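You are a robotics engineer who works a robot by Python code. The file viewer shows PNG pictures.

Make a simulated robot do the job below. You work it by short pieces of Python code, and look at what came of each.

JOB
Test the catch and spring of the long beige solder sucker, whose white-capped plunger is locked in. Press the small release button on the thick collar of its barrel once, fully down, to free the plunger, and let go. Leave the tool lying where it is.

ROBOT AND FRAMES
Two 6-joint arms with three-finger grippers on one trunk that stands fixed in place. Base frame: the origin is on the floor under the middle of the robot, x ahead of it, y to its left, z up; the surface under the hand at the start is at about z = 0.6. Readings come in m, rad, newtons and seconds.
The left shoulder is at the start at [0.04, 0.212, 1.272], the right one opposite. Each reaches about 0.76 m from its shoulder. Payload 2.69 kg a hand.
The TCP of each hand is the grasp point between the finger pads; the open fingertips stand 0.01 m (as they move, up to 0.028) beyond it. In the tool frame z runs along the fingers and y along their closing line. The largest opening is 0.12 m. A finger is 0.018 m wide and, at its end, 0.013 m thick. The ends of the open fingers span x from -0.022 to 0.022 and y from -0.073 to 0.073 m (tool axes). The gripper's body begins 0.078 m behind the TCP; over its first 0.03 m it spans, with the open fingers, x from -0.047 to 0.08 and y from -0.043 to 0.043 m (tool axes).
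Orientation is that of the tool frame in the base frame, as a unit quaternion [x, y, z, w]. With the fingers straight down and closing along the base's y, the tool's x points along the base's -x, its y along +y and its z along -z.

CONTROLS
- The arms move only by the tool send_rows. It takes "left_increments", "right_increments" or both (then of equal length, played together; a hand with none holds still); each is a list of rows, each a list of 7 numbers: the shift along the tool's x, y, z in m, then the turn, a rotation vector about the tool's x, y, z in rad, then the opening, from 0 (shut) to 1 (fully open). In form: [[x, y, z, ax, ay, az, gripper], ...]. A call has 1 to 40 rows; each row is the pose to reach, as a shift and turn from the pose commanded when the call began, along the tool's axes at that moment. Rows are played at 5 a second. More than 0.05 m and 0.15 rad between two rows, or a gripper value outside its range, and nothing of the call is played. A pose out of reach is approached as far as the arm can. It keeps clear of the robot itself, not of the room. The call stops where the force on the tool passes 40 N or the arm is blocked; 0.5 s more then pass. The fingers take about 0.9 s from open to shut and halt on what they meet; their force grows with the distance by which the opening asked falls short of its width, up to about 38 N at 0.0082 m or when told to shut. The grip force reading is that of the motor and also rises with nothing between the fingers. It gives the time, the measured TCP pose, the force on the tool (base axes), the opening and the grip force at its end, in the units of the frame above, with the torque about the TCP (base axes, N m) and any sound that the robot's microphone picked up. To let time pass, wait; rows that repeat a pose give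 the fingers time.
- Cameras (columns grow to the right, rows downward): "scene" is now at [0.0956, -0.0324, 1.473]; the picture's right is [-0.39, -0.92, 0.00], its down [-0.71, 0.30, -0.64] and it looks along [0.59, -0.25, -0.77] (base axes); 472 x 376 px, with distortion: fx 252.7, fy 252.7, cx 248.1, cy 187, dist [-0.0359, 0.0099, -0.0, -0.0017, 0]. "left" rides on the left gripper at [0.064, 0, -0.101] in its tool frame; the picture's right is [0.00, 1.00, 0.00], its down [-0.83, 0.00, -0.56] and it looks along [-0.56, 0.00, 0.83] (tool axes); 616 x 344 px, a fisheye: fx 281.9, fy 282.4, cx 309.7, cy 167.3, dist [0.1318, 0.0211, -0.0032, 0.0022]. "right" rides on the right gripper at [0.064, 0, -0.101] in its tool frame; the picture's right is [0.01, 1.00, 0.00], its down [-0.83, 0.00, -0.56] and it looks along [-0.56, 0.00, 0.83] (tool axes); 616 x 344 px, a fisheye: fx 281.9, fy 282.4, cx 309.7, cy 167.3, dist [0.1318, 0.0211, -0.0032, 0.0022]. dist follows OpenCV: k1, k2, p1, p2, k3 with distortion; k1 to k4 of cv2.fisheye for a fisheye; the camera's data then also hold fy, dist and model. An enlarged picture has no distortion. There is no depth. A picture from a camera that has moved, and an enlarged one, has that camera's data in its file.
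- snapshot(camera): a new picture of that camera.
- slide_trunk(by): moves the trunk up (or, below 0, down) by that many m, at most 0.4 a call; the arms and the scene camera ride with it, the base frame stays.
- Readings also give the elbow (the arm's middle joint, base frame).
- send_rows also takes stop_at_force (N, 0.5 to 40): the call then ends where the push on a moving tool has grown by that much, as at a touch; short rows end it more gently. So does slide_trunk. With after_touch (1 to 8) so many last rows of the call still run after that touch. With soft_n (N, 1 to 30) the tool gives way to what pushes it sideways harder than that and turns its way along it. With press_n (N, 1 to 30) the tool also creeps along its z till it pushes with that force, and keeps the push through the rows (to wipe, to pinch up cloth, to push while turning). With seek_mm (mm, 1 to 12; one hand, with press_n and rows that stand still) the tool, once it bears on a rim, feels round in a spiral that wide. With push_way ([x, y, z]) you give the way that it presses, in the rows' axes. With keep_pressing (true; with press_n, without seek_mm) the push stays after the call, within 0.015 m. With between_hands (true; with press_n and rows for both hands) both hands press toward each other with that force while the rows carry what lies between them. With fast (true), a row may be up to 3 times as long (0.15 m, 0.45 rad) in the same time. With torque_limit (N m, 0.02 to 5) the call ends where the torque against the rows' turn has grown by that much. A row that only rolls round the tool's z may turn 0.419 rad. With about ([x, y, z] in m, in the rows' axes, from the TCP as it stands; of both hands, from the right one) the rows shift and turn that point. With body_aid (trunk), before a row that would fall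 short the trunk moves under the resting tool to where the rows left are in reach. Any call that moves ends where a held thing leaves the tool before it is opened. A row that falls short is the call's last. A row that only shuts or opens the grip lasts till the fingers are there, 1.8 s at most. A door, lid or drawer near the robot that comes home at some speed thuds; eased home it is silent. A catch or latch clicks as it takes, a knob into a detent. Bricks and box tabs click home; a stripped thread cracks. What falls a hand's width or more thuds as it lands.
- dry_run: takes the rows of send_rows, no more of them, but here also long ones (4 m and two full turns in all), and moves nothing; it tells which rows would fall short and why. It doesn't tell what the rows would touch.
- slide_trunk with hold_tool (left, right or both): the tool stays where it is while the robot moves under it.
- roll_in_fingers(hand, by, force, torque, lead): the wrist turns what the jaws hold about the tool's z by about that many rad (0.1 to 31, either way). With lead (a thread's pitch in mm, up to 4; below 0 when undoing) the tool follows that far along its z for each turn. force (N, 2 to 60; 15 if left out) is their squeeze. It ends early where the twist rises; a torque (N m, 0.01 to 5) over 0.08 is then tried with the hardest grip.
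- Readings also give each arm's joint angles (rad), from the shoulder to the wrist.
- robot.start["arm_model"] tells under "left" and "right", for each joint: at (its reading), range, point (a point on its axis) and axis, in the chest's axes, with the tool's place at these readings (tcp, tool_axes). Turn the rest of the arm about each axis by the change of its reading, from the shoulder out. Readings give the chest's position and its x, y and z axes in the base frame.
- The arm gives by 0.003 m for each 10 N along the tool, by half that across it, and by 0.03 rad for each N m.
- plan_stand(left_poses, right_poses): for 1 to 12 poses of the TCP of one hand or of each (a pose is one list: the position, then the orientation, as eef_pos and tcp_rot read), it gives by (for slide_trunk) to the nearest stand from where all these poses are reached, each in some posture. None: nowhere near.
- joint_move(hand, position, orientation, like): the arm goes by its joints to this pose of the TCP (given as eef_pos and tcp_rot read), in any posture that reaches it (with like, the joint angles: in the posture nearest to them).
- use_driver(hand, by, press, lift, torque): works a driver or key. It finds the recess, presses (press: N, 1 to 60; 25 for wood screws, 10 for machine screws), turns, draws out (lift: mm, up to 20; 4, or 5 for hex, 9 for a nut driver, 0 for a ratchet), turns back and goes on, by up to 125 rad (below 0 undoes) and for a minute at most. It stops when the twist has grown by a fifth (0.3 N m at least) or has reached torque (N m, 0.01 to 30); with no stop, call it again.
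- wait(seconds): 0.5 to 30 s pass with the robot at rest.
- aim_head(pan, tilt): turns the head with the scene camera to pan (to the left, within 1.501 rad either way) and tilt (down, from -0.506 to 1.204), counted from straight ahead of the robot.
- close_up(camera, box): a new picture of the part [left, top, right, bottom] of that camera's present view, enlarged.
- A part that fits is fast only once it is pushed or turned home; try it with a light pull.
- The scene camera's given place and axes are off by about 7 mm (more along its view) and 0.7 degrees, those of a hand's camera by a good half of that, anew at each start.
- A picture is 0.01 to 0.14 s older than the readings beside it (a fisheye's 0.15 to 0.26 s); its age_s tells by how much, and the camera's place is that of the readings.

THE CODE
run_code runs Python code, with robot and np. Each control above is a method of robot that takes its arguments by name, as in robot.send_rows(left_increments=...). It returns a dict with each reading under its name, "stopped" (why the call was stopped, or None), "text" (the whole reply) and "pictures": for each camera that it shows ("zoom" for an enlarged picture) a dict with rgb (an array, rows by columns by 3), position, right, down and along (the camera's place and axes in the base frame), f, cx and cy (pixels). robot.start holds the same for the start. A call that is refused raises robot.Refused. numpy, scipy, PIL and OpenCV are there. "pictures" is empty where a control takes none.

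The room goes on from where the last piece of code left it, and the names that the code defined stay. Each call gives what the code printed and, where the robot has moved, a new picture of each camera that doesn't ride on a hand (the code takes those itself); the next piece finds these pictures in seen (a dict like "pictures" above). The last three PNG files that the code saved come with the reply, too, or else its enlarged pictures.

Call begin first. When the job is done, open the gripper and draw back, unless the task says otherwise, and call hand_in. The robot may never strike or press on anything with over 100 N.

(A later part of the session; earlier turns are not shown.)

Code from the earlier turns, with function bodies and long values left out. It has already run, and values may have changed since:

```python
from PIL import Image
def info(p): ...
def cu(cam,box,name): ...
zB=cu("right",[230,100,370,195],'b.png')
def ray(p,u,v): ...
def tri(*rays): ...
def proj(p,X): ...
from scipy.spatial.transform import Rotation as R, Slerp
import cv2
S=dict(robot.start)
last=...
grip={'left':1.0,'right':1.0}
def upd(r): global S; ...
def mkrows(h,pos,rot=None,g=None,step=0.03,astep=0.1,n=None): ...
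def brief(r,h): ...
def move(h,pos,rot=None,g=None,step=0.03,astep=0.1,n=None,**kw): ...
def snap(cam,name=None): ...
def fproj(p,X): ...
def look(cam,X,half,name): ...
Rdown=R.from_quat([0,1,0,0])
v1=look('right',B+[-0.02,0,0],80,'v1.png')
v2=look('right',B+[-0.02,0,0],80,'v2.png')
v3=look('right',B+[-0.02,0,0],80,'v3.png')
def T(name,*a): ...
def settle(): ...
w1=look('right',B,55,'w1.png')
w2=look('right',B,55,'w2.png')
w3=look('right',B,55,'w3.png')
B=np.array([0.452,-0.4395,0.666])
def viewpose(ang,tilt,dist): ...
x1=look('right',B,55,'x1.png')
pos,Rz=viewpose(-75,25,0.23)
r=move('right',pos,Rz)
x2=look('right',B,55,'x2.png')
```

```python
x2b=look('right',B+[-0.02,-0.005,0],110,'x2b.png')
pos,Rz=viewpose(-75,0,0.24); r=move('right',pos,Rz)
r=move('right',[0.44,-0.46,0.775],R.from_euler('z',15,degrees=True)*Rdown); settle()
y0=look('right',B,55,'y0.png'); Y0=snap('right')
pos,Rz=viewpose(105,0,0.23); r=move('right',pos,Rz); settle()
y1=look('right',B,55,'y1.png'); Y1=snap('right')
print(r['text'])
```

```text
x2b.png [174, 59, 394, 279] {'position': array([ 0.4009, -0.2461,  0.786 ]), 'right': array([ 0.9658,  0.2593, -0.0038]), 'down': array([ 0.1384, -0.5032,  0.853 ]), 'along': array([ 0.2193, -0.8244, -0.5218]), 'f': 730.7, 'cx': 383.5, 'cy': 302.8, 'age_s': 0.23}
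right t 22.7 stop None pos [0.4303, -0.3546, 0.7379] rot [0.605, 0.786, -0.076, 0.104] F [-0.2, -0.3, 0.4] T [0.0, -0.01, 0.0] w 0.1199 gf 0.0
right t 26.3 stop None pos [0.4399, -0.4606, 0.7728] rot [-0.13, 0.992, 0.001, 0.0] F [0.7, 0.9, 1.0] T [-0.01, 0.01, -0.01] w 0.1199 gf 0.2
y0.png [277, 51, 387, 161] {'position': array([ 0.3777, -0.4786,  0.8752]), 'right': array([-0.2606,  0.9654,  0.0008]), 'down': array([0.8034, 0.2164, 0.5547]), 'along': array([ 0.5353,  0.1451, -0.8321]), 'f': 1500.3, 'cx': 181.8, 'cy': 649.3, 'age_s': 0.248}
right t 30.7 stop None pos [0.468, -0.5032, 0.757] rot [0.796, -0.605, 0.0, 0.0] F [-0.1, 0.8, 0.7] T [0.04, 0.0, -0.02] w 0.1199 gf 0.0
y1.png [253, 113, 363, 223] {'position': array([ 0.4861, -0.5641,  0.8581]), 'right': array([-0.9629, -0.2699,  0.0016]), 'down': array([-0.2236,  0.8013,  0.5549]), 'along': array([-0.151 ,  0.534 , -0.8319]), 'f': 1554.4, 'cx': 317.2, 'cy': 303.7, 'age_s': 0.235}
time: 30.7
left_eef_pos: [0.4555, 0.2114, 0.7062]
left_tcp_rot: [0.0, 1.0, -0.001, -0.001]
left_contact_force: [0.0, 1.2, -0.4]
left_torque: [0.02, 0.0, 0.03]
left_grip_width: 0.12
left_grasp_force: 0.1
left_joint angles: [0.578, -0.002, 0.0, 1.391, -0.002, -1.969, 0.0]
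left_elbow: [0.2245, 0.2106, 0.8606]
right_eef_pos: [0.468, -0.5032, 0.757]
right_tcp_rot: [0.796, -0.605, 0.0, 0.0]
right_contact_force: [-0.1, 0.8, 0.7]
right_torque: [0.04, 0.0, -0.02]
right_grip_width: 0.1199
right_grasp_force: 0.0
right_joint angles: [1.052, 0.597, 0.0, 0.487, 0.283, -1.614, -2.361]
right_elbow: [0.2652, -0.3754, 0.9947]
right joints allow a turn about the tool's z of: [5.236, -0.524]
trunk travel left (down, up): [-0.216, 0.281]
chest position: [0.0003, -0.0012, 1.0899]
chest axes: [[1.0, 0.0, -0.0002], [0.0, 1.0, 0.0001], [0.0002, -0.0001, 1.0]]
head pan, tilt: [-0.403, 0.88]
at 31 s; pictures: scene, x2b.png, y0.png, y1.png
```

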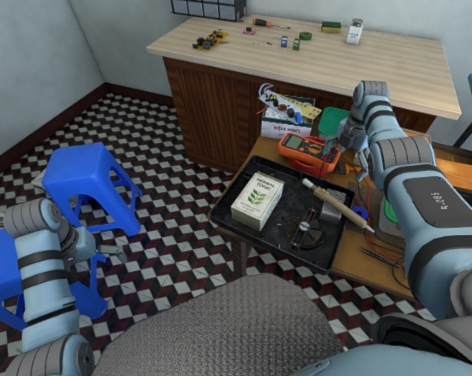

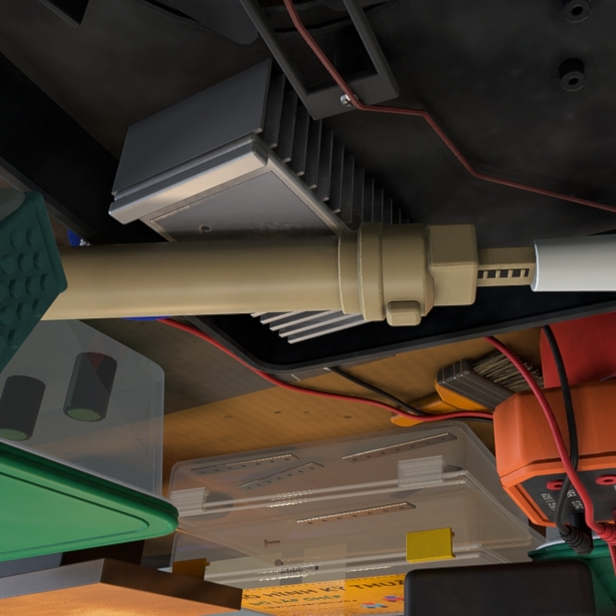

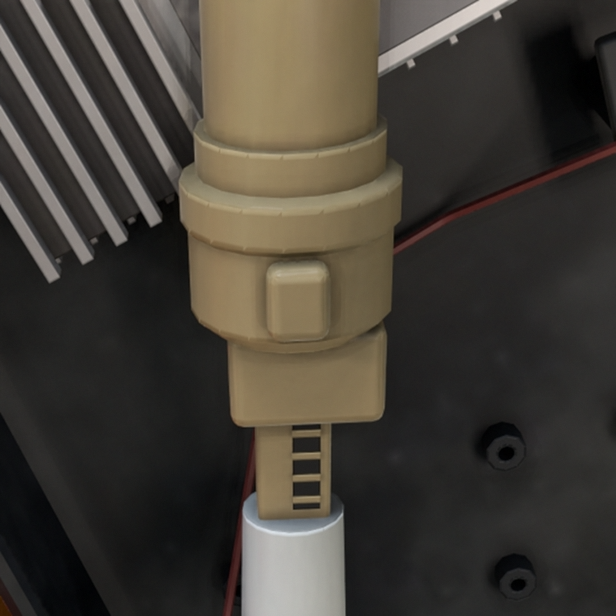

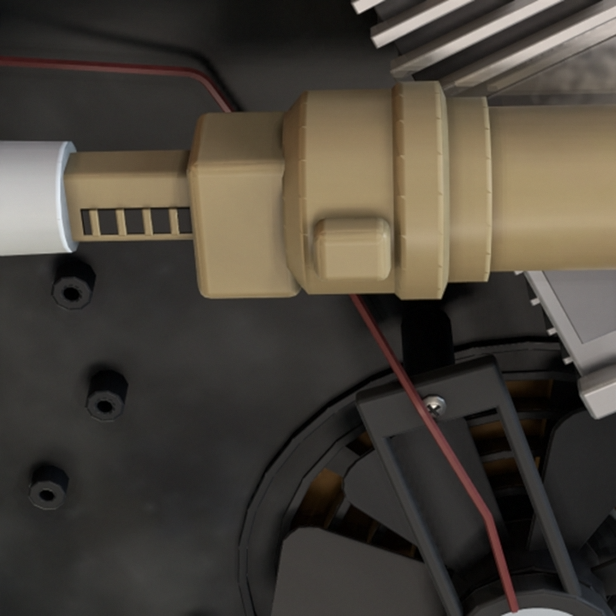

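```python
from scipy.optimize import least_squares
V=dict(zB=zB,v1=v1,v2=v2,v3=v3,w1=w1,w2=w2,w3=w3,x1=x1,x2=x2,y0=y0,y1=y1)
O={
'btn':dict(v1=(317,399),v2=(399,404),v3=(238,380),zB=(277,297),w1=(303,319),w2=(298,312),w3=(317,322),x1=(366,351),x2=(357,331),y0=(299,306),y1=(353,254)),
'blkL':dict(v1=(318,461),v2=(423,464),v3=(213,442),w1=(295,422),w2=(325,425),w3=(262,429),y0=(235,422),x1=(523,356),x2=(503,299),y1=(192,168)),
'blkR':dict(v1=(386,441),v2=(480,447),v3=(281,426),w1=(436,387),w2=(461,390),w3=(410,393),y0=(380,418),x1=(527,228),x2=(509,213),y1=(203,295)),
'fin1':dict(v1=(219,414),v2=(342,423),v3=(113,401),zB=(182,302),w1=(88,317),w2=(127,322),w3=(43,330),y0=(51,281),x1=(398,443)),
'fin1b':dict(v1=(67,282),v2=(184,299),zB=(41,184),x1=(100,569),x2=(113,384)),
'screw':dict(v1=(484,261),v2=(565,283),v3=(376,256),zB=(436,162),y1=(434,406)),
'postA':dict(v1=(491,436),v3=(328,431),zB=(446,313),w3=(517,356),y0=(506,452),y1=(107,404)),
'postB':dict(v1=(522,500),v3=(344,493),zB=(477,375),w3=(552,477),y0=(518,584),y1=(48,492)),
'rodL':dict(w1=(354,495),w2=(405,503),w3=(298,505),y0=(260,518)),
'rodR':dict(w1=(422,479),w2=(468,485),w3=(368,490),y0=(331,515),y1=(76,241)),
}
def BA(V,O,sp=0.001,sr=0.003,verbose=True):
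    vn=list(V);pn=list(O)
    X0=np.array([tri(*[ray(V[k],*uv) for k,uv in O[n].items()])[0] for n in pn])
    def cams(x):
        m=x[:6];out={}
        for i,k in enumerate(vn):
            p=V[k];M=np.c_[p['right'],p['down'],p['along']]
            e=x[6+6*i:12+6*i]
            M2=R.from_rotvec(e[3:]).as_matrix()@M@R.from_rotvec(m[3:]).as_matrix()
            q=dict(p);q['position']=p['position']+M@m[:3]+e[:3];q['right'],q['down'],q['along']=M2.T
            out[k]=q
        return out
    n0=6+6*len(vn)
    def res(x):
        C=cams(x);X=x[n0:].reshape(-1,3);rr=[]
        for j,n in enumerate(pn):
            for k,uv in O[n].items(): rr+=list((proj(C[k],X[j])-uv)/1.5)
        rr+=list(x[:3]/0.003)+list(x[3:6]/0.006)
        e=x[6:n0].reshape(-1,6);rr+=list((e[:,:3]/sp).ravel())+list((e[:,3:]/sr).ravel())
        return np.array(rr)
    s=least_squares(res,np.r_[np.zeros(n0),X0.ravel()],x_scale=0.001,loss='soft_l1',f_scale=2)
    C=cams(s.x);X=s.x[n0:].reshape(-1,3)
    if verbose:
        print('mount',s.x[:6],'cost',s.cost)
        for i,k in enumerate(vn): print(k,s.x[6+6*i:12+6*i])
        for j,n in enumerate(pn): print(n,X[j],{k:round(float(np.linalg.norm(proj(C[k],X[j])-uv)),1) for k,uv in O[n].items()})
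    return C,dict(zip(pn,X)),s.x[:6]
C,P,mnt=BA(V,O)
```

```text
mount [-0.0071  0.0035 -0.0001  0.0095 -0.0011  0.0027] cost 464.43390018843485
zB [ 0.0011 -0.0004 -0.     -0.0007 -0.0044 -0.0082]
v1 [-0.0012  0.0005 -0.0006 -0.0006  0.0069 -0.002 ]
v2 [ 0.0001 -0.0022  0.0001 -0.0061 -0.0003 -0.0011]
v3 [ 0.0015 -0.      0.0003 -0.0001 -0.0043  0.0048]
w1 [-0.0002  0.0006 -0.      0.0005  0.0024  0.0014]
w2 [ 0.0004  0.0015  0.0004  0.0015 -0.0012  0.0005]
w3 [-0.0012 -0.003   0.0007  0.0056 -0.0007 -0.001 ]
x1 [-0.0008  0.0005 -0.0011  0.0022  0.0026  0.0017]
x2 [ 0.0003  0.0005 -0.0007  0.0015 -0.0002  0.0009]
y0 [ 0.0009  0.0003  0.0003 -0.0001 -0.0018  0.0089]
y1 [-0.0009  0.      0.0005 -0.0025  0.0005 -0.0072]
btn [ 0.4543 -0.4467  0.6649] {'v1': 3.0, 'v2': 1.6, 'v3': 1.5, 'zB': 3.8, 'w1': 2.2, 'w2': 1.1, 'w3': 2.1, 'x1': 1.9, 'x2': 2.3, 'y0': 1.7, 'y1': 2.4}
blkL [ 0.4799 -0.4483  0.6538] {'v1': 1.9, 'v2': 0.7, 'v3': 2.1, 'w1': 1.0, 'w2': 1.0, 'w3': 0.6, 'y0': 1.9, 'x1': 1.4, 'x2': 2.4, 'y1': 0.8}
blkR [ 0.4731 -0.4263  0.6538] {'v1': 2.8, 'v2': 0.8, 'v3': 2.1, 'w1': 0.3, 'w2': 2.2, 'w3': 3.8, 'y0': 2.2, 'x1': 1.7, 'x2': 3.8, 'y1': 3.2}
fin1 [ 0.471  -0.4822  0.6367] {'v1': 0.7, 'v2': 0.8, 'v3': 2.0, 'zB': 1.5, 'w1': 1.0, 'w2': 0.3, 'w3': 0.7, 'y0': 1.2, 'x1': 0.6}
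fin1b [ 0.4268 -0.5244  0.6372] {'v1': 2.2, 'v2': 0.6, 'zB': 1.4, 'x1': 1.2, 'x2': 1.0}
screw [ 0.4237 -0.396   0.6265] {'v1': 1.6, 'v2': 1.7, 'v3': 3.6, 'zB': 2.8, 'y1': 0.9}
postA [ 0.4862 -0.3919  0.6199] {'v1': 4.4, 'v3': 7.8, 'zB': 5.2, 'w3': 6.5, 'y0': 2.2, 'y1': 70.3}
postB [ 0.4932 -0.393   0.6522] {'v1': 32.2, 'v3': 20.4, 'zB': 34.5, 'w3': 29.2, 'y0': 18.5, 'y1': 65.2}
rodL [ 0.4983 -0.4383  0.6486] {'w1': 1.3, 'w2': 1.3, 'w3': 1.1, 'y0': 1.4}
rodR [ 0.4946 -0.4273  0.6489] {'w1': 1.2, 'w2': 0.9, 'w3': 3.9, 'y0': 3.7, 'y1': 5.2}
at 31 s; pictures: none, as the robot has not moved
```

```python
del O['postA']['y1']; del O['postB']['y1']
C,P,mnt=BA(V,O)
print(proj(C['y1'],P['postA']),proj(C['y1'],P['postB']))
```

```text
mount [-0.0042  0.0022  0.0019  0.0018 -0.0117  0.0009] cost 47.797496092226766
zB [ 0.0004  0.      0.0003  0.0003 -0.0022 -0.0019]
v1 [-0.0032  0.0005  0.0007  0.0021  0.0044 -0.0021]
v2 [-0.0003 -0.0028 -0.     -0.0059  0.0009 -0.0018]
v3 [ 0.0004  0.0004  0.0007  0.0044 -0.0029  0.0019]
w1 [ 0.0002  0.0002 -0.0002 -0.0001  0.0021  0.0007]
w2 [ 0.0008  0.0004  0.0002  0.0002 -0.0011 -0.0001]
w3 [ 0.0003 -0.0007 -0.0003 -0.0022  0.0006  0.0001]
x1 [-0.0009  0.0002 -0.0007  0.0015  0.0015  0.0007]
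x2 [ 0.0003 -0.     -0.0003 -0.0002 -0.0006  0.0013]
y0 [ 0.0007  0.0009 -0.0006 -0.0005 -0.0019  0.0006]
y1 [-0.0002 -0.0002  0.0002  0.0006 -0.0002 -0.0008]
btn [ 0.4545 -0.4467  0.6664] {'v1': 1.4, 'v2': 1.7, 'v3': 0.5, 'zB': 1.9, 'w1': 2.6, 'w2': 1.3, 'w3': 1.1, 'x1': 1.1, 'x2': 3.2, 'y0': 2.6, 'y1': 0.7}
blkL [ 0.4797 -0.4485  0.6556] {'v1': 0.3, 'v2': 0.9, 'v3': 0.7, 'w1': 0.8, 'w2': 0.8, 'w3': 1.7, 'y0': 2.4, 'x1': 1.2, 'x2': 2.0, 'y1': 0.9}
blkR [ 0.473  -0.4269  0.6555] {'v1': 0.4, 'v2': 1.2, 'v3': 2.8, 'w1': 0.3, 'w2': 2.0, 'w3': 0.9, 'y0': 0.2, 'x1': 1.3, 'x2': 4.0, 'y1': 0.6}
fin1 [ 0.4707 -0.4819  0.6394] {'v1': 1.3, 'v2': 0.6, 'v3': 0.7, 'zB': 0.8, 'w1': 0.6, 'w2': 0.3, 'w3': 0.7, 'y0': 1.3, 'x1': 0.5}
fin1b [ 0.4267 -0.5233  0.6404] {'v1': 2.2, 'v2': 0.8, 'zB': 1.2, 'x1': 0.7, 'x2': 1.7}
screw [ 0.4243 -0.3962  0.6285] {'v1': 1.0, 'v2': 1.1, 'v3': 0.5, 'zB': 0.6, 'y1': 1.0}
postA [ 0.4933 -0.389   0.608 ] {'v1': 0.5, 'v3': 1.6, 'zB': 0.7, 'w3': 0.5, 'y0': 0.7}
postB [ 0.5201 -0.3761  0.609 ] {'v1': 1.6, 'v3': 3.2, 'zB': 0.7, 'w3': 0.8, 'y0': 1.4}
rodL [ 0.4983 -0.4389  0.6499] {'w1': 1.4, 'w2': 1.0, 'w3': 1.2, 'y0': 1.1}
rodR [ 0.4941 -0.4281  0.6508] {'w1': 1.1, 'w2': 0.7, 'w3': 1.1, 'y0': 1.5, 'y1': 1.0}
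[ 73.9602 293.9692] [-74.7936 319.8416]
at 31 s; pictures: none, as the robot has not moved
```

```python
O['postA']['y1']=(73,292)
C,P,mnt=BA(V,O,verbose=False); print(P,mnt)
sil={'x1':[(0,212),(200,205),(0,376),(200,371)],'x2':[(0,163),(200,155),(0,319),(200,313)],'y0':[(200,0),(204,110),(379,0),(378,100)],'y1':[(500,106),(615,106),(500,271),(615,268)],'v1':[(128,0),(250,312),(234,0),(334,292)],'v3':[(125,0),(173,300),(224,0),(256,285)],'v2':[(154,0),(345,335),(262,0),(420,305)]}
ring={'x1':[(295,173),(300,393)],'x2':[(285,128),(290,336)],'y0':[(180,205),(402,195)],'y1':[(420,81),(420,299)]}
col={'x1':[(360,178),(360,383)],'x2':[(350,131)],'y0':[(190,280),(393,270)],'y1':[(350,90),(350,294)]}
def axis(x): 
    d=np.array([np.cos(x[2])*np.cos(x[3]),np.sin(x[2])*np.cos(x[3]),np.sin(x[3])]); return np.array([0.4545,x[0],x[1]]),d
def dist(o,d,a,u):
    n=np.cross(d,u);return abs((o-a)@n)/np.linalg.norm(n)
def res(x):
    a,u=axis(x);rr=[]
    for D,rad in ((sil,x[4]),(ring,x[5]),(col,x[6])):
        for k in D:
            for uv in D[k]: rr.append(dist(*ray(C[k],*uv),a,u)-rad)
    return np.array(rr)*1000
s=least_squares(res,[-0.445,0.648,0.28,-0.05,0.013,0.0165,0.0155],x_scale=0.001)
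print(s.x,np.round(s.fun,1)); a,u=axis(s.x); print(a,u)
side=np.cross([0,0,1],u);side/=np.linalg.norm(side);upv=np.cross(u,side)
A0=a+u*((P['btn']-a)@u)
for n in P: print(n,np.array([(P[n]-A0)@u,(P[n]-A0)@side,(P[n]-A0)@upv]))
def overlay(k,name,circs,pts=()):
    im=cv2.resize(np.ascontiguousarray(C[k]['rgb']),None,fx=1.5,fy=1.5,interpolation=cv2.INTER_CUBIC)
    for t,rad in circs:
        q=np.array([proj(C[k],A0+u*t+rad*(np.cos(b)*side+np.sin(b)*upv)) for b in np.linspace(0,2*np.pi,60)])
        cv2.polylines(im,[((q+0.5)*1.5*16).astype(np.int32)],True,(255,0,0),1,cv2.LINE_AA,4)
    for X in pts: cv2.circle(im,tuple(((proj(C[k],X)+0.5)*1.5).astype(int)),2,(0,255,0),-1)
    Image.fromarray(im).save(name)
cs=[(-0.0065,s.x[5]),(-0.0135,s.x[5]),(0.007,s.x[6]),(-0.02,s.x[4])]
overlay('x2','o1.png',cs,[P['btn']]);overlay('y1','o2.png',cs,[P['btn']]);overlay('y0','o3.png',cs,[P['btn']])
```

```text
{'btn': array([ 0.4545, -0.4468,  0.6664]), 'blkL': array([ 0.4797, -0.4485,  0.6557]), 'blkR': array([ 0.473 , -0.4269,  0.6555]), 'fin1': array([ 0.4707, -0.4819,  0.6395]), 'fin1b': array([ 0.4267, -0.5232,  0.6406]), 'screw': array([ 0.4243, -0.3963,  0.6285]), 'postA': array([ 0.4936, -0.3889,  0.6075]), 'postB': array([ 0.5203, -0.3761,  0.6088]), 'rodL': array([ 0.4983, -0.439 ,  0.6499]), 'rodR': array([ 0.4941, -0.4281,  0.6509])} [-0.0041  0.0021  0.0019  0.0014 -0.0124  0.0007]
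[-0.4468  0.648   0.2987 -0.0182  0.0127  0.0167  0.0156] [ 0.2  0.1 -0.4 -0.1 -0.3 -0.1 -0.1 -0.1  0.1  0.1 -0.5 -0.2 -0.1 -0.4
  0.  -0.2 -0.2  0.5 -0.  -0.4  0.   0.4  0.2  0.1  0.2  0.3  0.1  0.6
  0.4 -0.2 -0.3  0.   0.2 -0.2 -0.   0.2  0.3 -0.4 -0.1  0.1 -0.1 -0.2
  0.3]
[ 0.4545 -0.4468  0.648 ] [ 0.9556  0.2943 -0.0182]
btn [-0.      0.0001  0.0184]
blkL [ 0.0238 -0.009   0.008 ]
blkR [0.0238 0.0136 0.0079]
fin1 [ 0.0056 -0.0383 -0.0084]
fin1b [-0.0486 -0.0648 -0.0084]
screw [-0.0133  0.0572 -0.0198]
postA [ 0.0555  0.0438 -0.0396]
postB [ 0.0847  0.0483 -0.0377]
rodL [ 0.0445 -0.0053  0.0027]
rodR [0.0437 0.0062 0.0036]
at 31 s; pictures: o1.png, o2.png, o3.png
```

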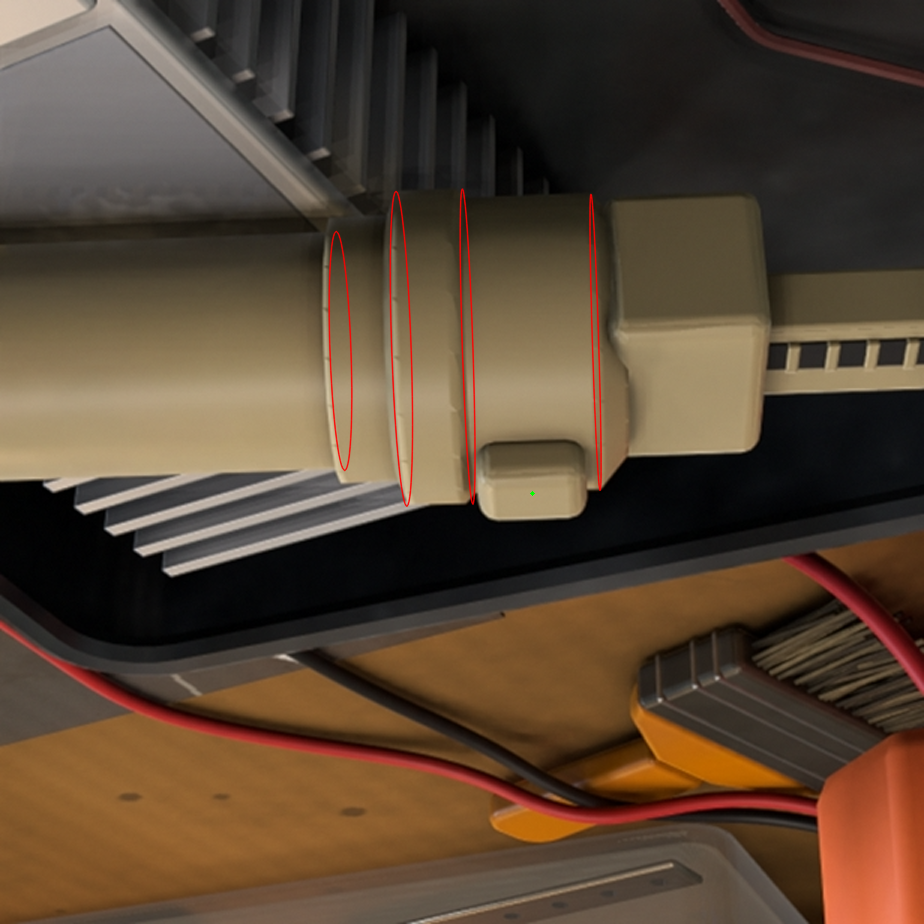

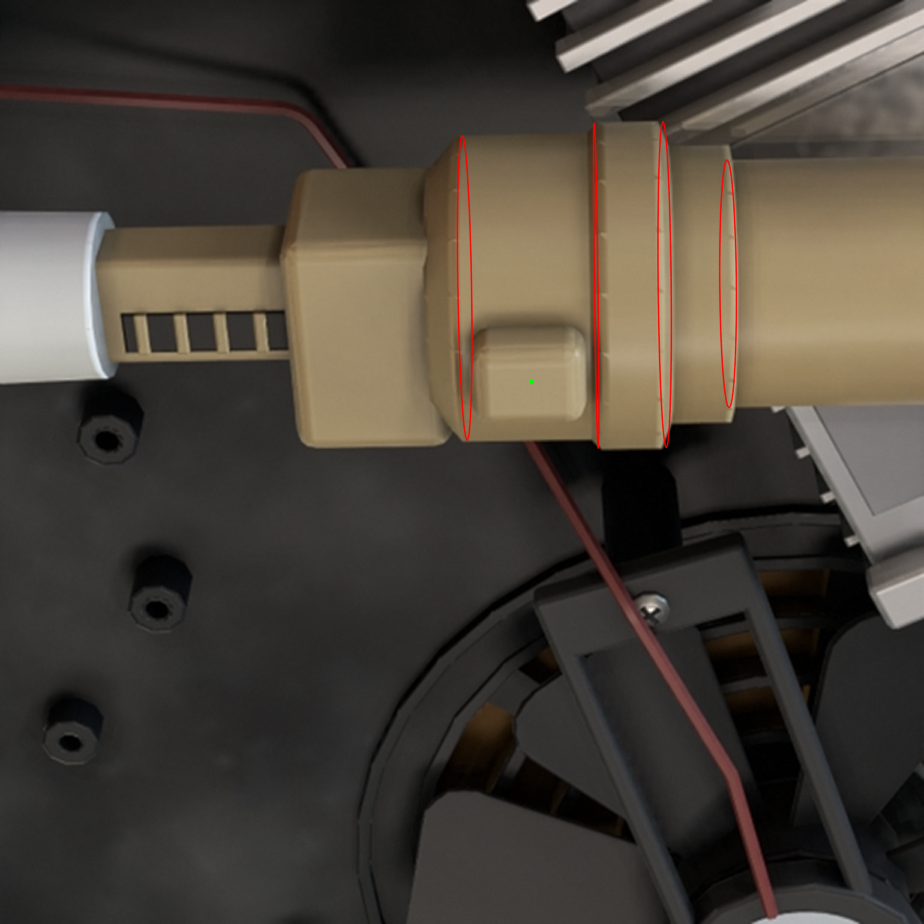

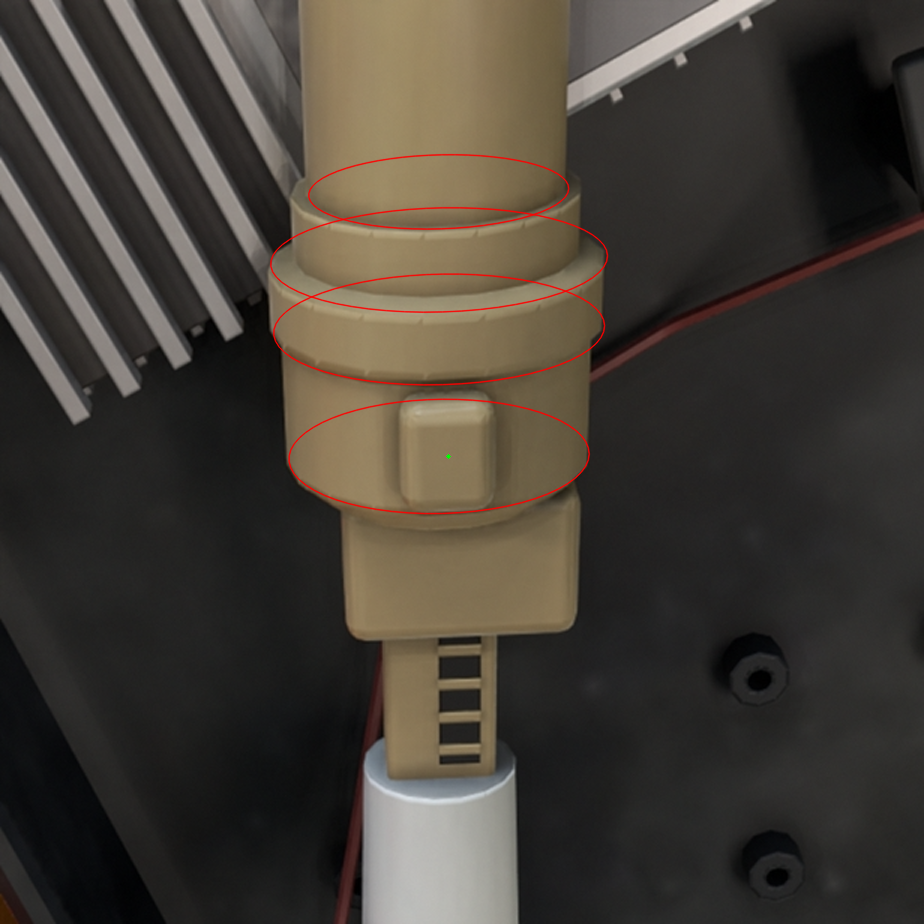

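```python
th=np.degrees(np.arctan2(u[1],u[0]))-90
Rp=R.from_euler('z',th,degrees=True)*Rdown
print(th,Rp.as_matrix())
r=move('right',[0.455,-0.447,0.765],R.from_euler('z',15,degrees=True)*Rdown)
r=move('right',[0.455,-0.447,0.755],Rp,g=0.0); r=settle(); print(r['text'])
F0=snap('right','F0.png')
f0=cu('right',[240,130,380,270],'f0.png')
f1=look('scene',np.array([0.455,-0.447,0.72]),35,'f1.png')
```

```text
-72.8839912749741 [[-0.2943  0.9557  0.    ]
 [ 0.9557  0.2943  0.    ]
 [ 0.      0.     -1.    ]]
right t 34.8 stop None pos [0.4558, -0.4459, 0.7641] rot [-0.128, 0.992, 0.0, -0.005] F [-0.6, -0.6, -0.3] T [0.04, -0.04, 0.03] w 0.1199 gf 0.1
right t 38.6 stop None pos [0.4554, -0.4472, 0.755] rot [0.594, 0.804, 0.003, 0.001] F [-0.6, -0.7, -0.5] T [-0.04, 0.04, 0.0] w 0.0 gf 31.1
time: 39.2
left_eef_pos: [0.4555, 0.2114, 0.7062]
left_tcp_rot: [0.0, 1.0, -0.001, -0.001]
left_contact_force: [-0.6, -0.2, 0.7]
left_mean force: [-0.04, -0.05, 0.06]
left_torque: [-0.02, -0.01, -0.01]
left_grip_width: 0.12
left_grasp_force: 0.1
left_joint angles: [0.578, -0.002, 0.0, 1.391, -0.002, -1.969, 0.0]
left_elbow: [0.2245, 0.2106, 0.8606]
right_eef_pos: [0.4555, -0.4471, 0.755]
right_tcp_rot: [0.594, 0.805, 0.003, 0.0]
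right_contact_force: [0.1, 0.1, 0.2]
right_mean force: [-0.15, 0.1, 0.24]
right_torque: [-0.02, -0.01, 0.0]
right_grip_width: 0.0
right_grasp_force: 30.6
right_joint angles: [0.768, 0.569, 0.0, 1.033, 0.421, -1.857, 0.981]
right_elbow: [0.2302, -0.3694, 0.9323]
trunk travel left (down, up): [-0.216, 0.281]
chest position: [0.0003, -0.0012, 1.0899]
chest axes: [[1.0, 0.0, -0.0002], [0.0, 1.0, 0.0001], [0.0002, -0.0001, 1.0]]
head pan, tilt: [-0.403, 0.88]
f0.png 4.23 times; it has an f, cx and cy of its own {'position': array([ 0.4357, -0.3866,  0.8562]), 'right': array([0.9539, 0.3   , 0.0049]), 'down': array([ 0.247 , -0.7941,  0.5553]), 'along': array([ 0.1704, -0.5284, -0.8316]), 'f': 1191.7, 'cx': 306.5, 'cy': 162.2, 'age_s': 0.244}
f1.png [293, 146, 363, 216] {'position': array([ 0.0956, -0.0324,  1.2912]), 'right': array([-0.393 , -0.9195,  0.    ]), 'down': array([-0.7085,  0.3029, -0.6374]), 'along': array([ 0.5861, -0.2505, -0.7705]), 'f': 1346.1, 'cx': -193.1, 'cy': 220.5, 'age_s': 0.015}
at 39 s; pictures: scene, F0.png, f0.png, f1.png
```

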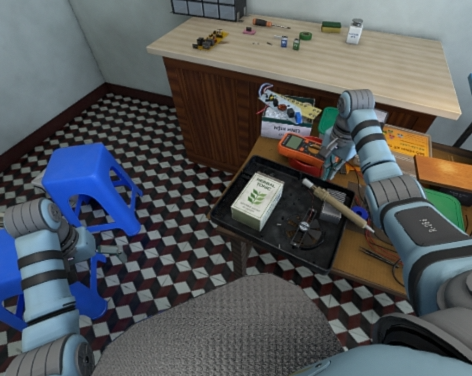

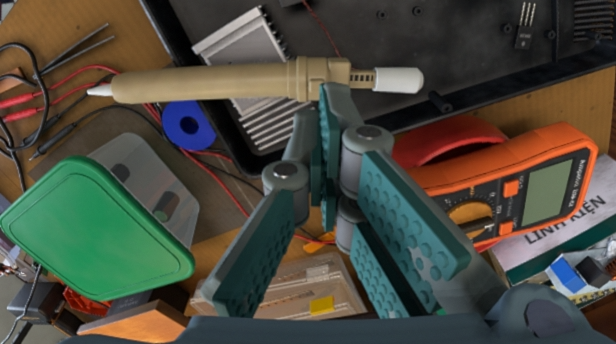

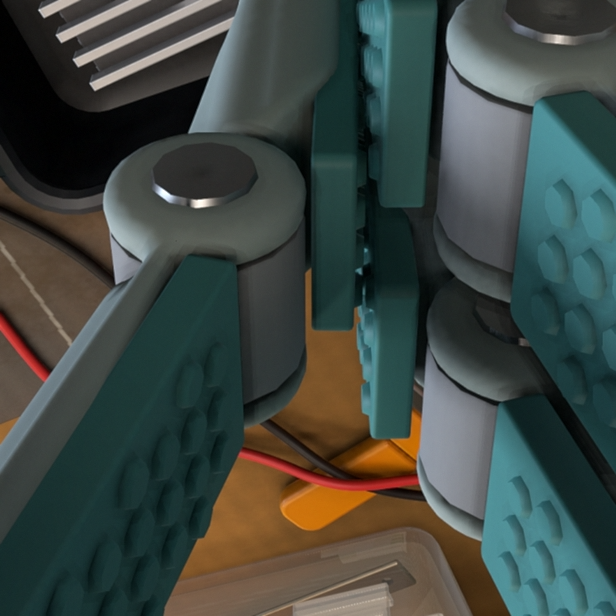

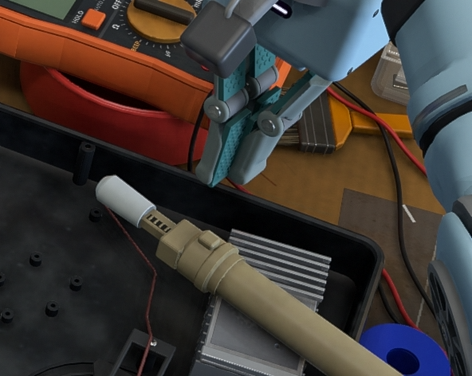

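```python
def fixcam(p,m=None):
    m=mnt if m is None else m
    M=np.c_[p['right'],p['down'],p['along']];M2=M@R.from_rotvec(m[3:]).as_matrix()
    q=dict(p);q['position']=p['position']+M@m[:3];q['right'],q['down'],q['along']=M2.T
    return q
def toolpt(h,v): return last[h][0]+last[h][1].apply(v)
f2=cu('right',[270,45,370,145],'f2.png')
q=fixcam(f2)
im=f2['rgb'].copy()
for zt in (0.02,0.028):
    for yy in (-0.013,0):
        for xx in (-0.009,0.009):
            uv=proj(q,toolpt('right',[xx,yy,zt])); print(xx,yy,zt,uv)
print('btn',proj(q,P['btn']))
f3=cu('scene',[305,165,345,197],'f3.png')
```

```text
f2.png 5.82 times; it has an f, cx and cy of its own {'position': array([ 0.4357, -0.3866,  0.8562]), 'right': array([0.9539, 0.3   , 0.0049]), 'down': array([ 0.247 , -0.7941,  0.5553]), 'along': array([ 0.1704, -0.5284, -0.8316]), 'f': 1641.4, 'cx': 244.4, 'cy': 745.6, 'age_s': 0.244}
-0.009 -0.013 0.02 [161.7478 639.9937]
0.009 -0.013 0.02 [154.843  442.0141]
-0.009 0 0.02 [314.9821 640.4827]
0.009 0 0.02 [319.9665 442.3529]
-0.009 -0.013 0.028 [166.3966 594.6732]
0.009 -0.013 0.028 [160.1721 403.0265]
-0.009 0 0.028 [312.6542 595.1018]
0.009 0 0.028 [317.2229 403.3135]
btn [290.2858 274.0127]
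f3.png 11.64 times; it has an f, cx and cy of its own {'position': array([ 0.0956, -0.0324,  1.2912]), 'right': array([-0.393 , -0.9195,  0.    ]), 'down': array([-0.7085,  0.3029, -0.6374]), 'along': array([ 0.5861, -0.2505, -0.7705]), 'f': 2940.9, 'cx': -664.3, 'cy': 258.5, 'age_s': 0.015}
at 39 s; pictures: f2.png, f3.png
```

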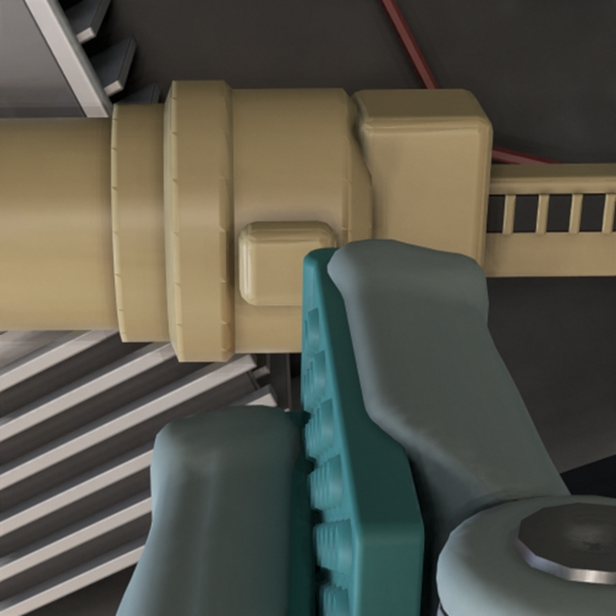

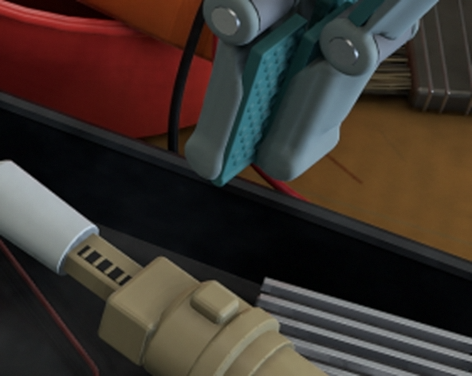

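```python
Rq=R.from_euler('z',th+180,degrees=True)*Rdown
uh=np.array([u[0],u[1],0]);uh/=np.linalg.norm(uh)
wopen=0.075
tgt=P['btn']+uh*(-0.001-wopen/2); print(tgt)
r=move('right',[0.44,-0.455,0.75],R.from_euler('z',15,degrees=True)*Rdown,g=wopen/0.12)
r=move('right',[tgt[0],tgt[1],0.735],Rq); r=settle(); print(r['text'])
G0=snap('right','G0.png')
g0=look('right',P['btn']+[0,0,0.01],70,'g0.png')
g0s=look('scene',P['btn']+[-0.04,-0.01,0.02],35,'g0s.png')
```

```text
[ 0.4177 -0.4581  0.6664]
right t 42.8 stop None pos [0.4397, -0.4544, 0.7504] rot [-0.132, 0.991, -0.003, 0.001] F [-0.5, -0.3, -1.2] T [0.03, -0.01, 0.0] w 0.0749 gf 0.2
right t 46.7 stop None pos [0.4185, -0.4595, 0.7357] rot [0.804, -0.595, 0.002, -0.001] F [-0.6, 0.0, -0.1] T [0.01, 0.0, 0.02] w 0.0749 gf 0.2
time: 47.3
left_eef_pos: [0.4555, 0.2114, 0.7062]
left_tcp_rot: [0.0, 1.0, -0.001, -0.001]
left_contact_force: [-0.7, -0.1, 0.0]
left_mean force: [0.2, -0.09, 0.01]
left_torque: [-0.01, -0.02, 0.02]
left_grip_width: 0.12
left_grasp_force: 0.1
left_joint angles: [0.578, -0.002, 0.0, 1.391, -0.002, -1.969, 0.0]
left_elbow: [0.2245, 0.2106, 0.8606]
right_eef_pos: [0.4189, -0.4599, 0.7355]
right_tcp_rot: [0.803, -0.596, 0.001, 0.0]
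right_contact_force: [0.5, -0.3, 0.8]
right_mean force: [0.23, 0.09, -0.27]
right_torque: [0.0, -0.01, -0.01]
right_grip_width: 0.0749
right_grasp_force: 0.1
right_joint angles: [0.579, 0.66, 0.0, 1.213, 0.564, -1.852, -2.089]
right_elbow: [0.1907, -0.3924, 0.9102]
trunk travel left (down, up): [-0.216, 0.281]
chest position: [0.0003, -0.0012, 1.0899]
chest axes: [[1.0, 0.0, -0.0002], [0.0, 1.0, 0.0001], [0.0002, -0.0001, 1.0]]
head pan, tilt: [-0.403, 0.88]
g0.png [175, 40, 315, 180] {'position': array([ 0.4358, -0.5206,  0.8362]), 'right': array([-0.9559, -0.2938, -0.0036]), 'down': array([-0.2462,  0.7943,  0.5553]), 'along': array([-0.1603,  0.5316, -0.8316]), 'f': 1135.8, 'cx': 593.5, 'cy': 561.0, 'age_s': 0.253}
g0s.png [300, 162, 370, 232] {'position': array([ 0.0956, -0.0323,  1.2912]), 'right': array([-0.393 , -0.9195,  0.    ]), 'down': array([-0.7085,  0.3028, -0.6374]), 'along': array([ 0.5861, -0.2505, -0.7705]), 'f': 1344.4, 'cx': -230.6, 'cy': 134.2, 'age_s': 0.024}
at 47 s; pictures: scene, G0.png, g0.png, g0s.png
```

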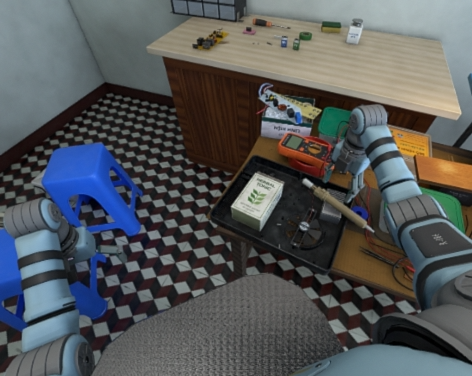

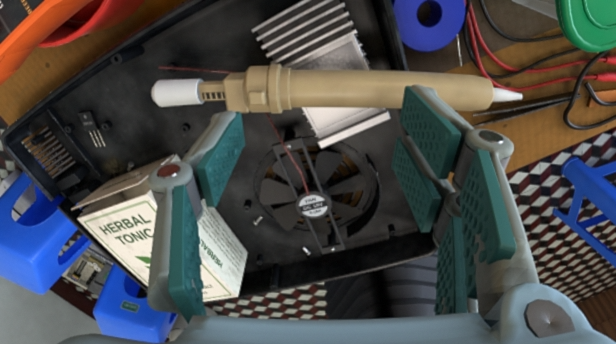

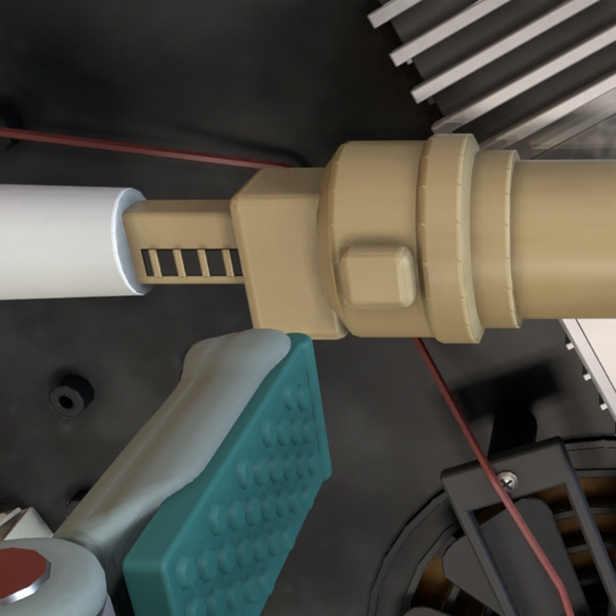

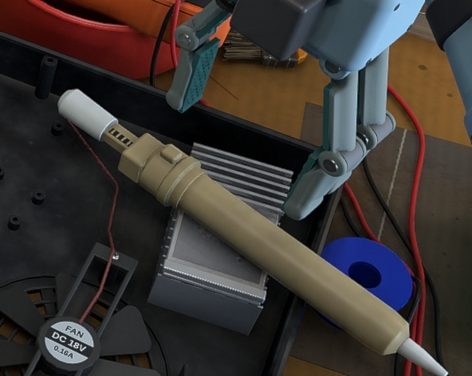

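```python
q=fixcam(g0)
print('btn pred',proj(q,P['btn']))
def edgefit(q,uvn,uvf):
    def rs(x):
        return np.r_[proj(q,toolpt('right',[x[0]+x[3],x[1],x[2]]))-uvn,proj(q,toolpt('right',[x[0]-x[3],x[1],x[2]]))-uvf,(x[3]-0.009)*3000,x[0]*2000]
    s=least_squares(rs,[0,-0.0375,0.022,0.009],x_scale=0.001);return s.x,s.fun
print(edgefit(q,(310,335),(332,478)))
g1=cu('right',[370,70,490,190],'g1.png')
q1=fixcam(g1)
for xx in (0.022,0.004,-0.004,-0.022): print(xx,proj(q1,toolpt('right',[xx,0.0375,0.023])))
```

```text
btn pred [382.4204 289.4244]
(array([ 0.0001, -0.037 ,  0.0222,  0.0094]), array([ 0.2683,  0.2051, -0.2896, -0.1654,  1.1611,  0.2717]))
g1.png 4.39 times; it has an f, cx and cy of its own {'position': array([ 0.4358, -0.5206,  0.8362]), 'right': array([-0.9559, -0.2938, -0.0036]), 'down': array([-0.2462,  0.7943,  0.5553]), 'along': array([-0.1603,  0.5316, -0.8316]), 'f': 1236.6, 'cx': -267.6, 'cy': 491.5, 'age_s': 0.253}
0.022 [152.9556 125.9459]
0.004 [121.9136 292.2643]
-0.004 [109.5642 358.4305]
-0.022 [ 84.4951 492.7467]
at 47 s; pictures: g1.png
```

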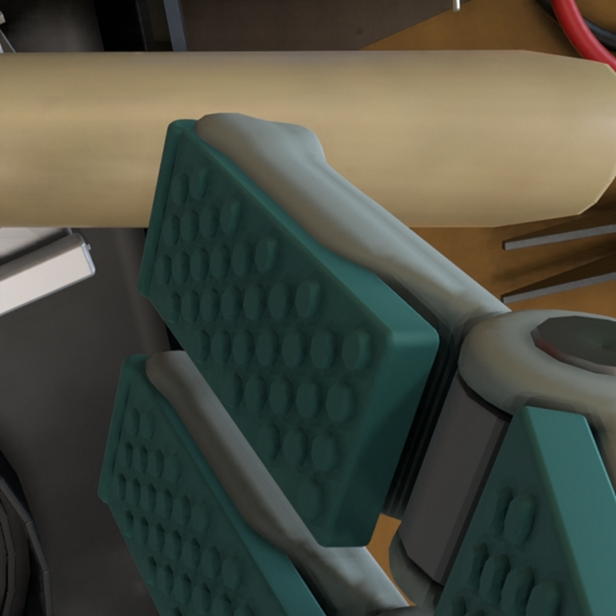

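```python
def rel(dw,n=1,hold=0,**kw):
    d=last['right'][1].inv().apply(dw)
    rows=[list(map(float,np.r_[d*(i+1)/n,0,0,0,grip['right']])) for i in range(n)]
    rows+= [rows[-1]]*hold
    r=robot.send_rows(right_increments=rows,**kw);upd(r);brief(r,'right')
    if 'right_mean force' in r: print('  meanF',r['right_mean force'])
    return r
EDGE=np.array([0,-0.037,0.0225])
def rep():
    e=toolpt('right',EDGE)-P['btn'];print('edge rel button: along %.4f side %.4f up %.4f'%(e@uh,e@side,e[2]))
rep()
r=rel([-0.0005,0.001,-0.034],n=6,stop_at_force=3.0); settle(); rep()
h0=look('right',P['btn']+[0,0,0.004],52,'h0.png')
q=fixcam(h0);print('btn pred',proj(q,P['btn']),'edge',proj(q,toolpt('right',EDGE+[0.009,0,0])),proj(q,toolpt('right',EDGE-[0.009,0,0])))
h0s=look('scene',P['btn']+[-0.03,-0.01,0.005],32,'h0s.png')
```

```text
edge rel button: along -0.0008 side -0.0023 up 0.0466
right t 49.1 stop None pos [0.4154, -0.4584, 0.7011] rot [0.802, -0.597, 0.0, -0.001] F [-0.2, 0.2, -1.0] T [0.03, 0.01, 0.0] w 0.0749 gf 0.0
edge rel button: along -0.0036 side 0.0001 up 0.0123
h0.png [181, 78, 285, 182] {'position': array([ 0.4351, -0.5203,  0.8019]), 'right': array([-0.9564, -0.292 ,  0.    ]), 'down': array([-0.2425,  0.7943,  0.5569]), 'along': array([-0.1627,  0.5327, -0.8306]), 'f': 1545.7, 'cx': 751.9, 'cy': 526.1, 'age_s': 0.239}
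btn pred [393.3299 277.7633] edge [392.8561 242.7501] [418.7829 425.8222]
h0s.png [300, 165, 364, 229] {'position': array([ 0.0956, -0.0324,  1.2912]), 'right': array([-0.393 , -0.9195,  0.    ]), 'down': array([-0.7085,  0.3028, -0.6374]), 'along': array([ 0.5861, -0.2505, -0.7705]), 'f': 1472.2, 'cx': -257.1, 'cy': 129.4, 'age_s': 0.043}
at 50 s; pictures: scene, h0.png, h0s.png
```

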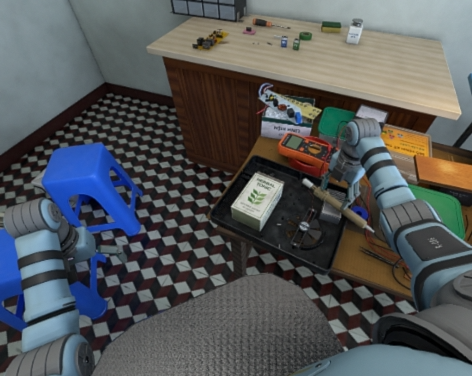

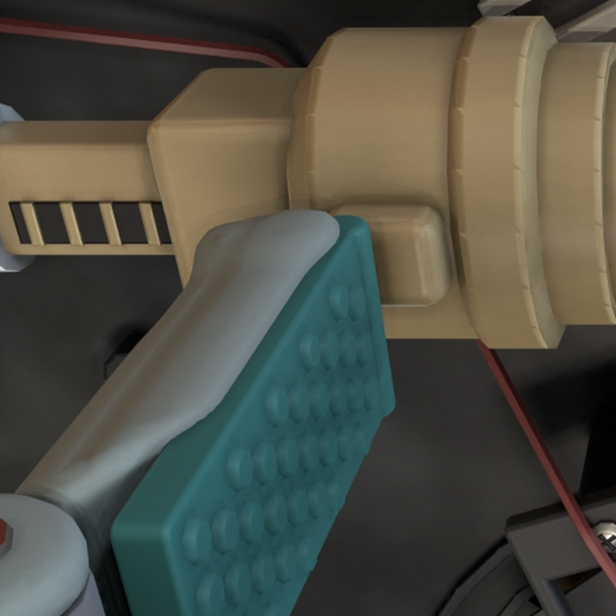

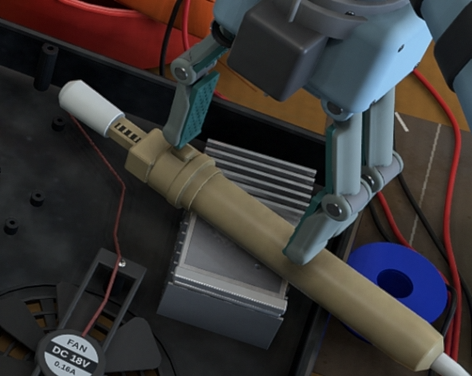

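```python
print(S['right_eef_pos'],S['right_tcp_rot'])
r=settle(); brief(r,'right'); rep()
h1=look('right',P['btn']+[0,0,0.004],52,'h1.png')
p0,r0=last['right']
print('cam in tool',r0.inv().apply(h1['position']-p0),r0.inv().apply(h1['along']),r0.inv().apply(h1['right']))
for pic,uv in ((g0,(310,335)),(g0,(332,478)),(h0,(368,218)),(h0,(397,412))):
    print((uv[0]-pic['cx'])/pic['f'],(uv[1]-pic['cy'])/pic['f'])
```

```text
[0.4155, -0.4584, 0.7012] [0.803, -0.597, 0.0, -0.001]
right t 50.3 stop None pos [0.4155, -0.4584, 0.7012] rot [0.802, -0.597, 0.0, -0.001] F [0.4, 0.1, 0.7] T [0.0, -0.02, 0.01] w 0.0749 gf 0.0
edge rel button: along -0.0036 side 0.0001 up 0.0123
h1.png [181, 78, 285, 182] {'position': array([ 0.4351, -0.5203,  0.8019]), 'right': array([-0.9564, -0.292 ,  0.0001]), 'down': array([-0.2425,  0.7943,  0.557 ]), 'along': array([-0.1628,  0.5327, -0.8305]), 'f': 1545.7, 'cx': 751.9, 'cy': 526.1, 'age_s': 0.238}
cam in tool [ 0.0648 -0.0012 -0.1008] [-0.556   0.0045  0.8312] [ 0.0053  1.     -0.0017]
-0.24960380348652933 -0.19897869343194224
-0.230234196161296 -0.0730762458179257
-0.24836643591900107 -0.19932716568544998
-0.22960470984020181 -0.07381768777899982
at 50 s; pictures: scene, h1.png
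```

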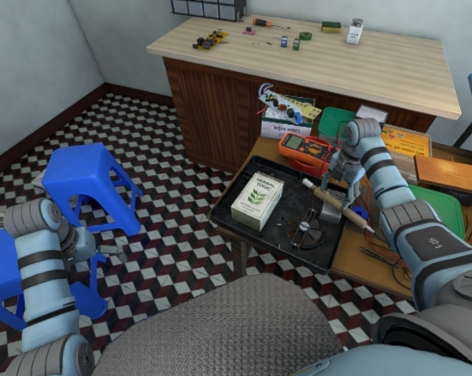

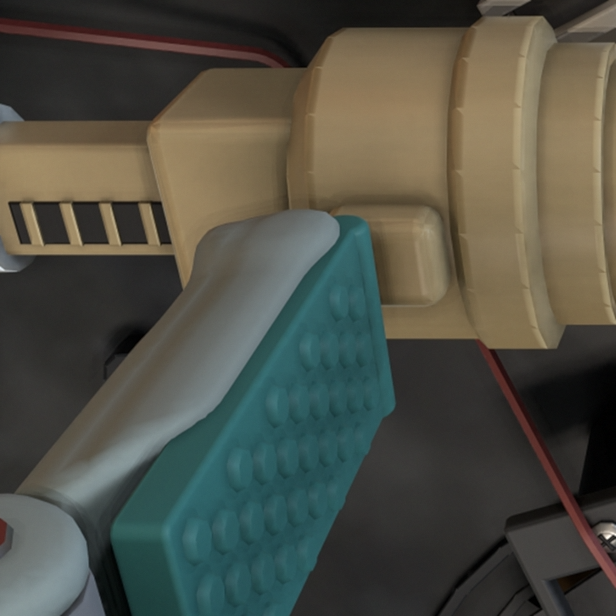

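```python
r=rel(uh*0.0015+[0,0,-0.008],n=4,stop_at_force=2.5); r=settle(); brief(r,'right'); print(r['right_mean force']); rep()
h2=cu('right',[181,78,285,182],'h2.png')
h2s=look('scene',P['btn']+[-0.03,-0.01,0.005],32,'h2s.png')
H2=snap('right','H2.png')
```

```text
right t 51.4 stop None pos [0.42, -0.4568, 0.6935] rot [0.803, -0.597, 0.0, -0.001] F [0.1, 0.7, 0.5] T [0.0, 0.03, -0.02] w 0.0749 gf 0.1
right t 52.0 stop None pos [0.4197, -0.4569, 0.6934] rot [0.803, -0.597, 0.0, -0.001] F [0.3, 0.2, 0.4] T [-0.04, 0.02, 0.02] w 0.0749 gf 0.2
[-0.18, 0.35, 0.12]
edge rel button: along 0.0008 side 0.0003 up 0.0045
h2.png 5.48 times; it has an f, cx and cy of its own {'position': array([ 0.4378, -0.5179,  0.7944]), 'right': array([-0.9559, -0.2936, -0.0009]), 'down': array([-0.2443,  0.7941,  0.5566]), 'along': array([-0.1627,  0.5323, -0.8308]), 'f': 1545.7, 'cx': 751.9, 'cy': 526.1, 'age_s': 0.232}
h2s.png [300, 165, 364, 229] {'position': array([ 0.0956, -0.0323,  1.2912]), 'right': array([-0.393 , -0.9195,  0.    ]), 'down': array([-0.7085,  0.3028, -0.6374]), 'along': array([ 0.5861, -0.2505, -0.7705]), 'f': 1472.2, 'cx': -257.1, 'cy': 129.4, 'age_s': 0.036}
at 52 s; pictures: scene, h2.png, h2s.png, H2.png
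```

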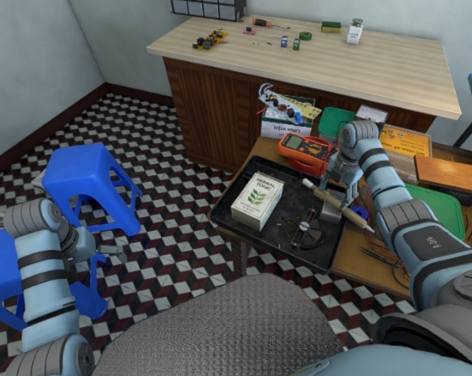

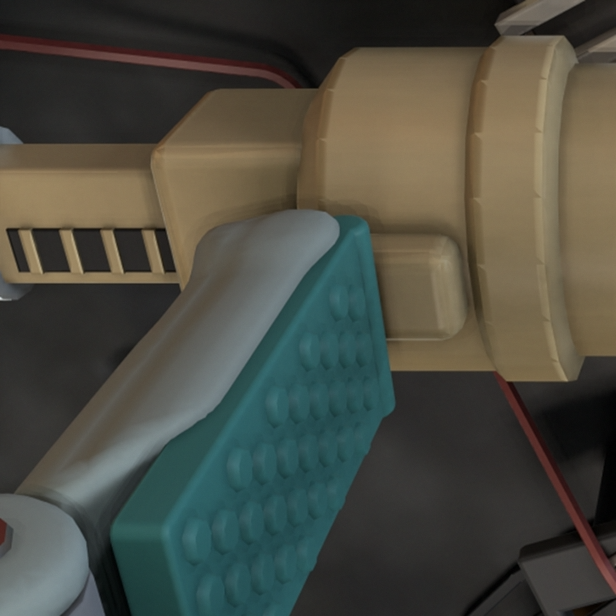

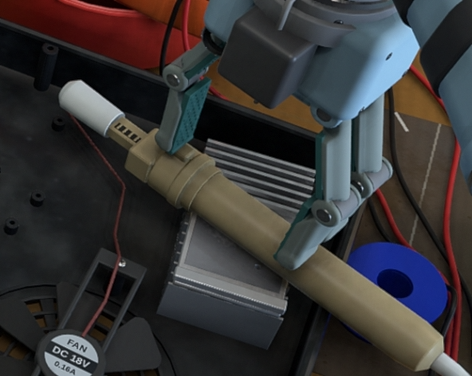

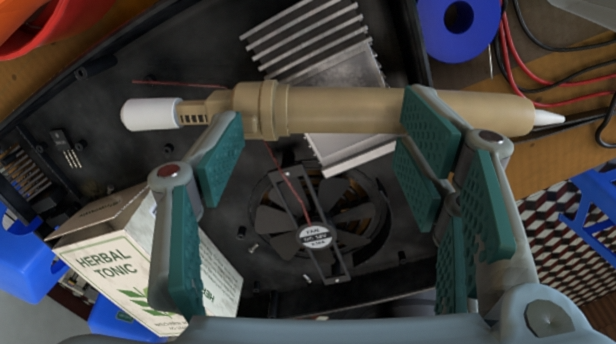

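```python
log=[]
def step(dw):
    d=last['right'][1].inv().apply(dw)
    row=list(map(float,np.r_[d,0,0,0,grip['right']]))
    r=robot.send_rows(right_increments=[row]*5);upd(r)
    extra=[l for l in r['text'].split('\n') if not l.startswith(('left','right_','right joints','trunk','chest','head','time'))]
    F=np.array(r.get('right_mean force',r['right_contact_force']))
    log.append((r['time'],r['right_eef_pos'],F))
    print(r['time'],r['right_eef_pos'],'F',F,'T',r['right_torque'],'w',r['right_grip_width'],r['stopped'],extra)
    return F,extra
F,e=step(-uh*0.001+[0,0,-0.002])
for i in range(7):
    F,e=step([0,0,-0.0008])
    if F[2]>1.5 or e: break
h3=cu('right',[181,78,285,182],'h3.png')
h3s=cu('scene',[300,165,364,229],'h3s.png')
```

```text
53.1 [0.4176, -0.4576, 0.6916] F [0.87 0.61 1.65] T [0.03, -0.11, -0.01] w 0.0749 None []
54.2 [0.4191, -0.458, 0.6921] F [ 1.26 -0.09  2.12] T [-0.02, -0.11, 0.0] w 0.0749 None []
h3.png 5.48 times; it has an f, cx and cy of its own {'position': array([ 0.4349, -0.518 ,  0.7932]), 'right': array([-0.9558, -0.2938, -0.0047]), 'down': array([-0.2466,  0.7933,  0.5568]), 'along': array([-0.1599,  0.5334, -0.8306]), 'f': 1545.7, 'cx': 751.9, 'cy': 526.1, 'age_s': 0.249}
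h3s.png 5.83 times; it has an f, cx and cy of its own {'position': array([ 0.0954, -0.0321,  1.2912]), 'right': array([-0.393 , -0.9195,  0.0001]), 'down': array([-0.7084,  0.3027, -0.6376]), 'along': array([ 0.5862, -0.2507, -0.7704]), 'f': 1472.2, 'cx': -257.1, 'cy': 129.4, 'age_s': 0.019}
at 54 s; pictures: scene, h3.png, h3s.png
```

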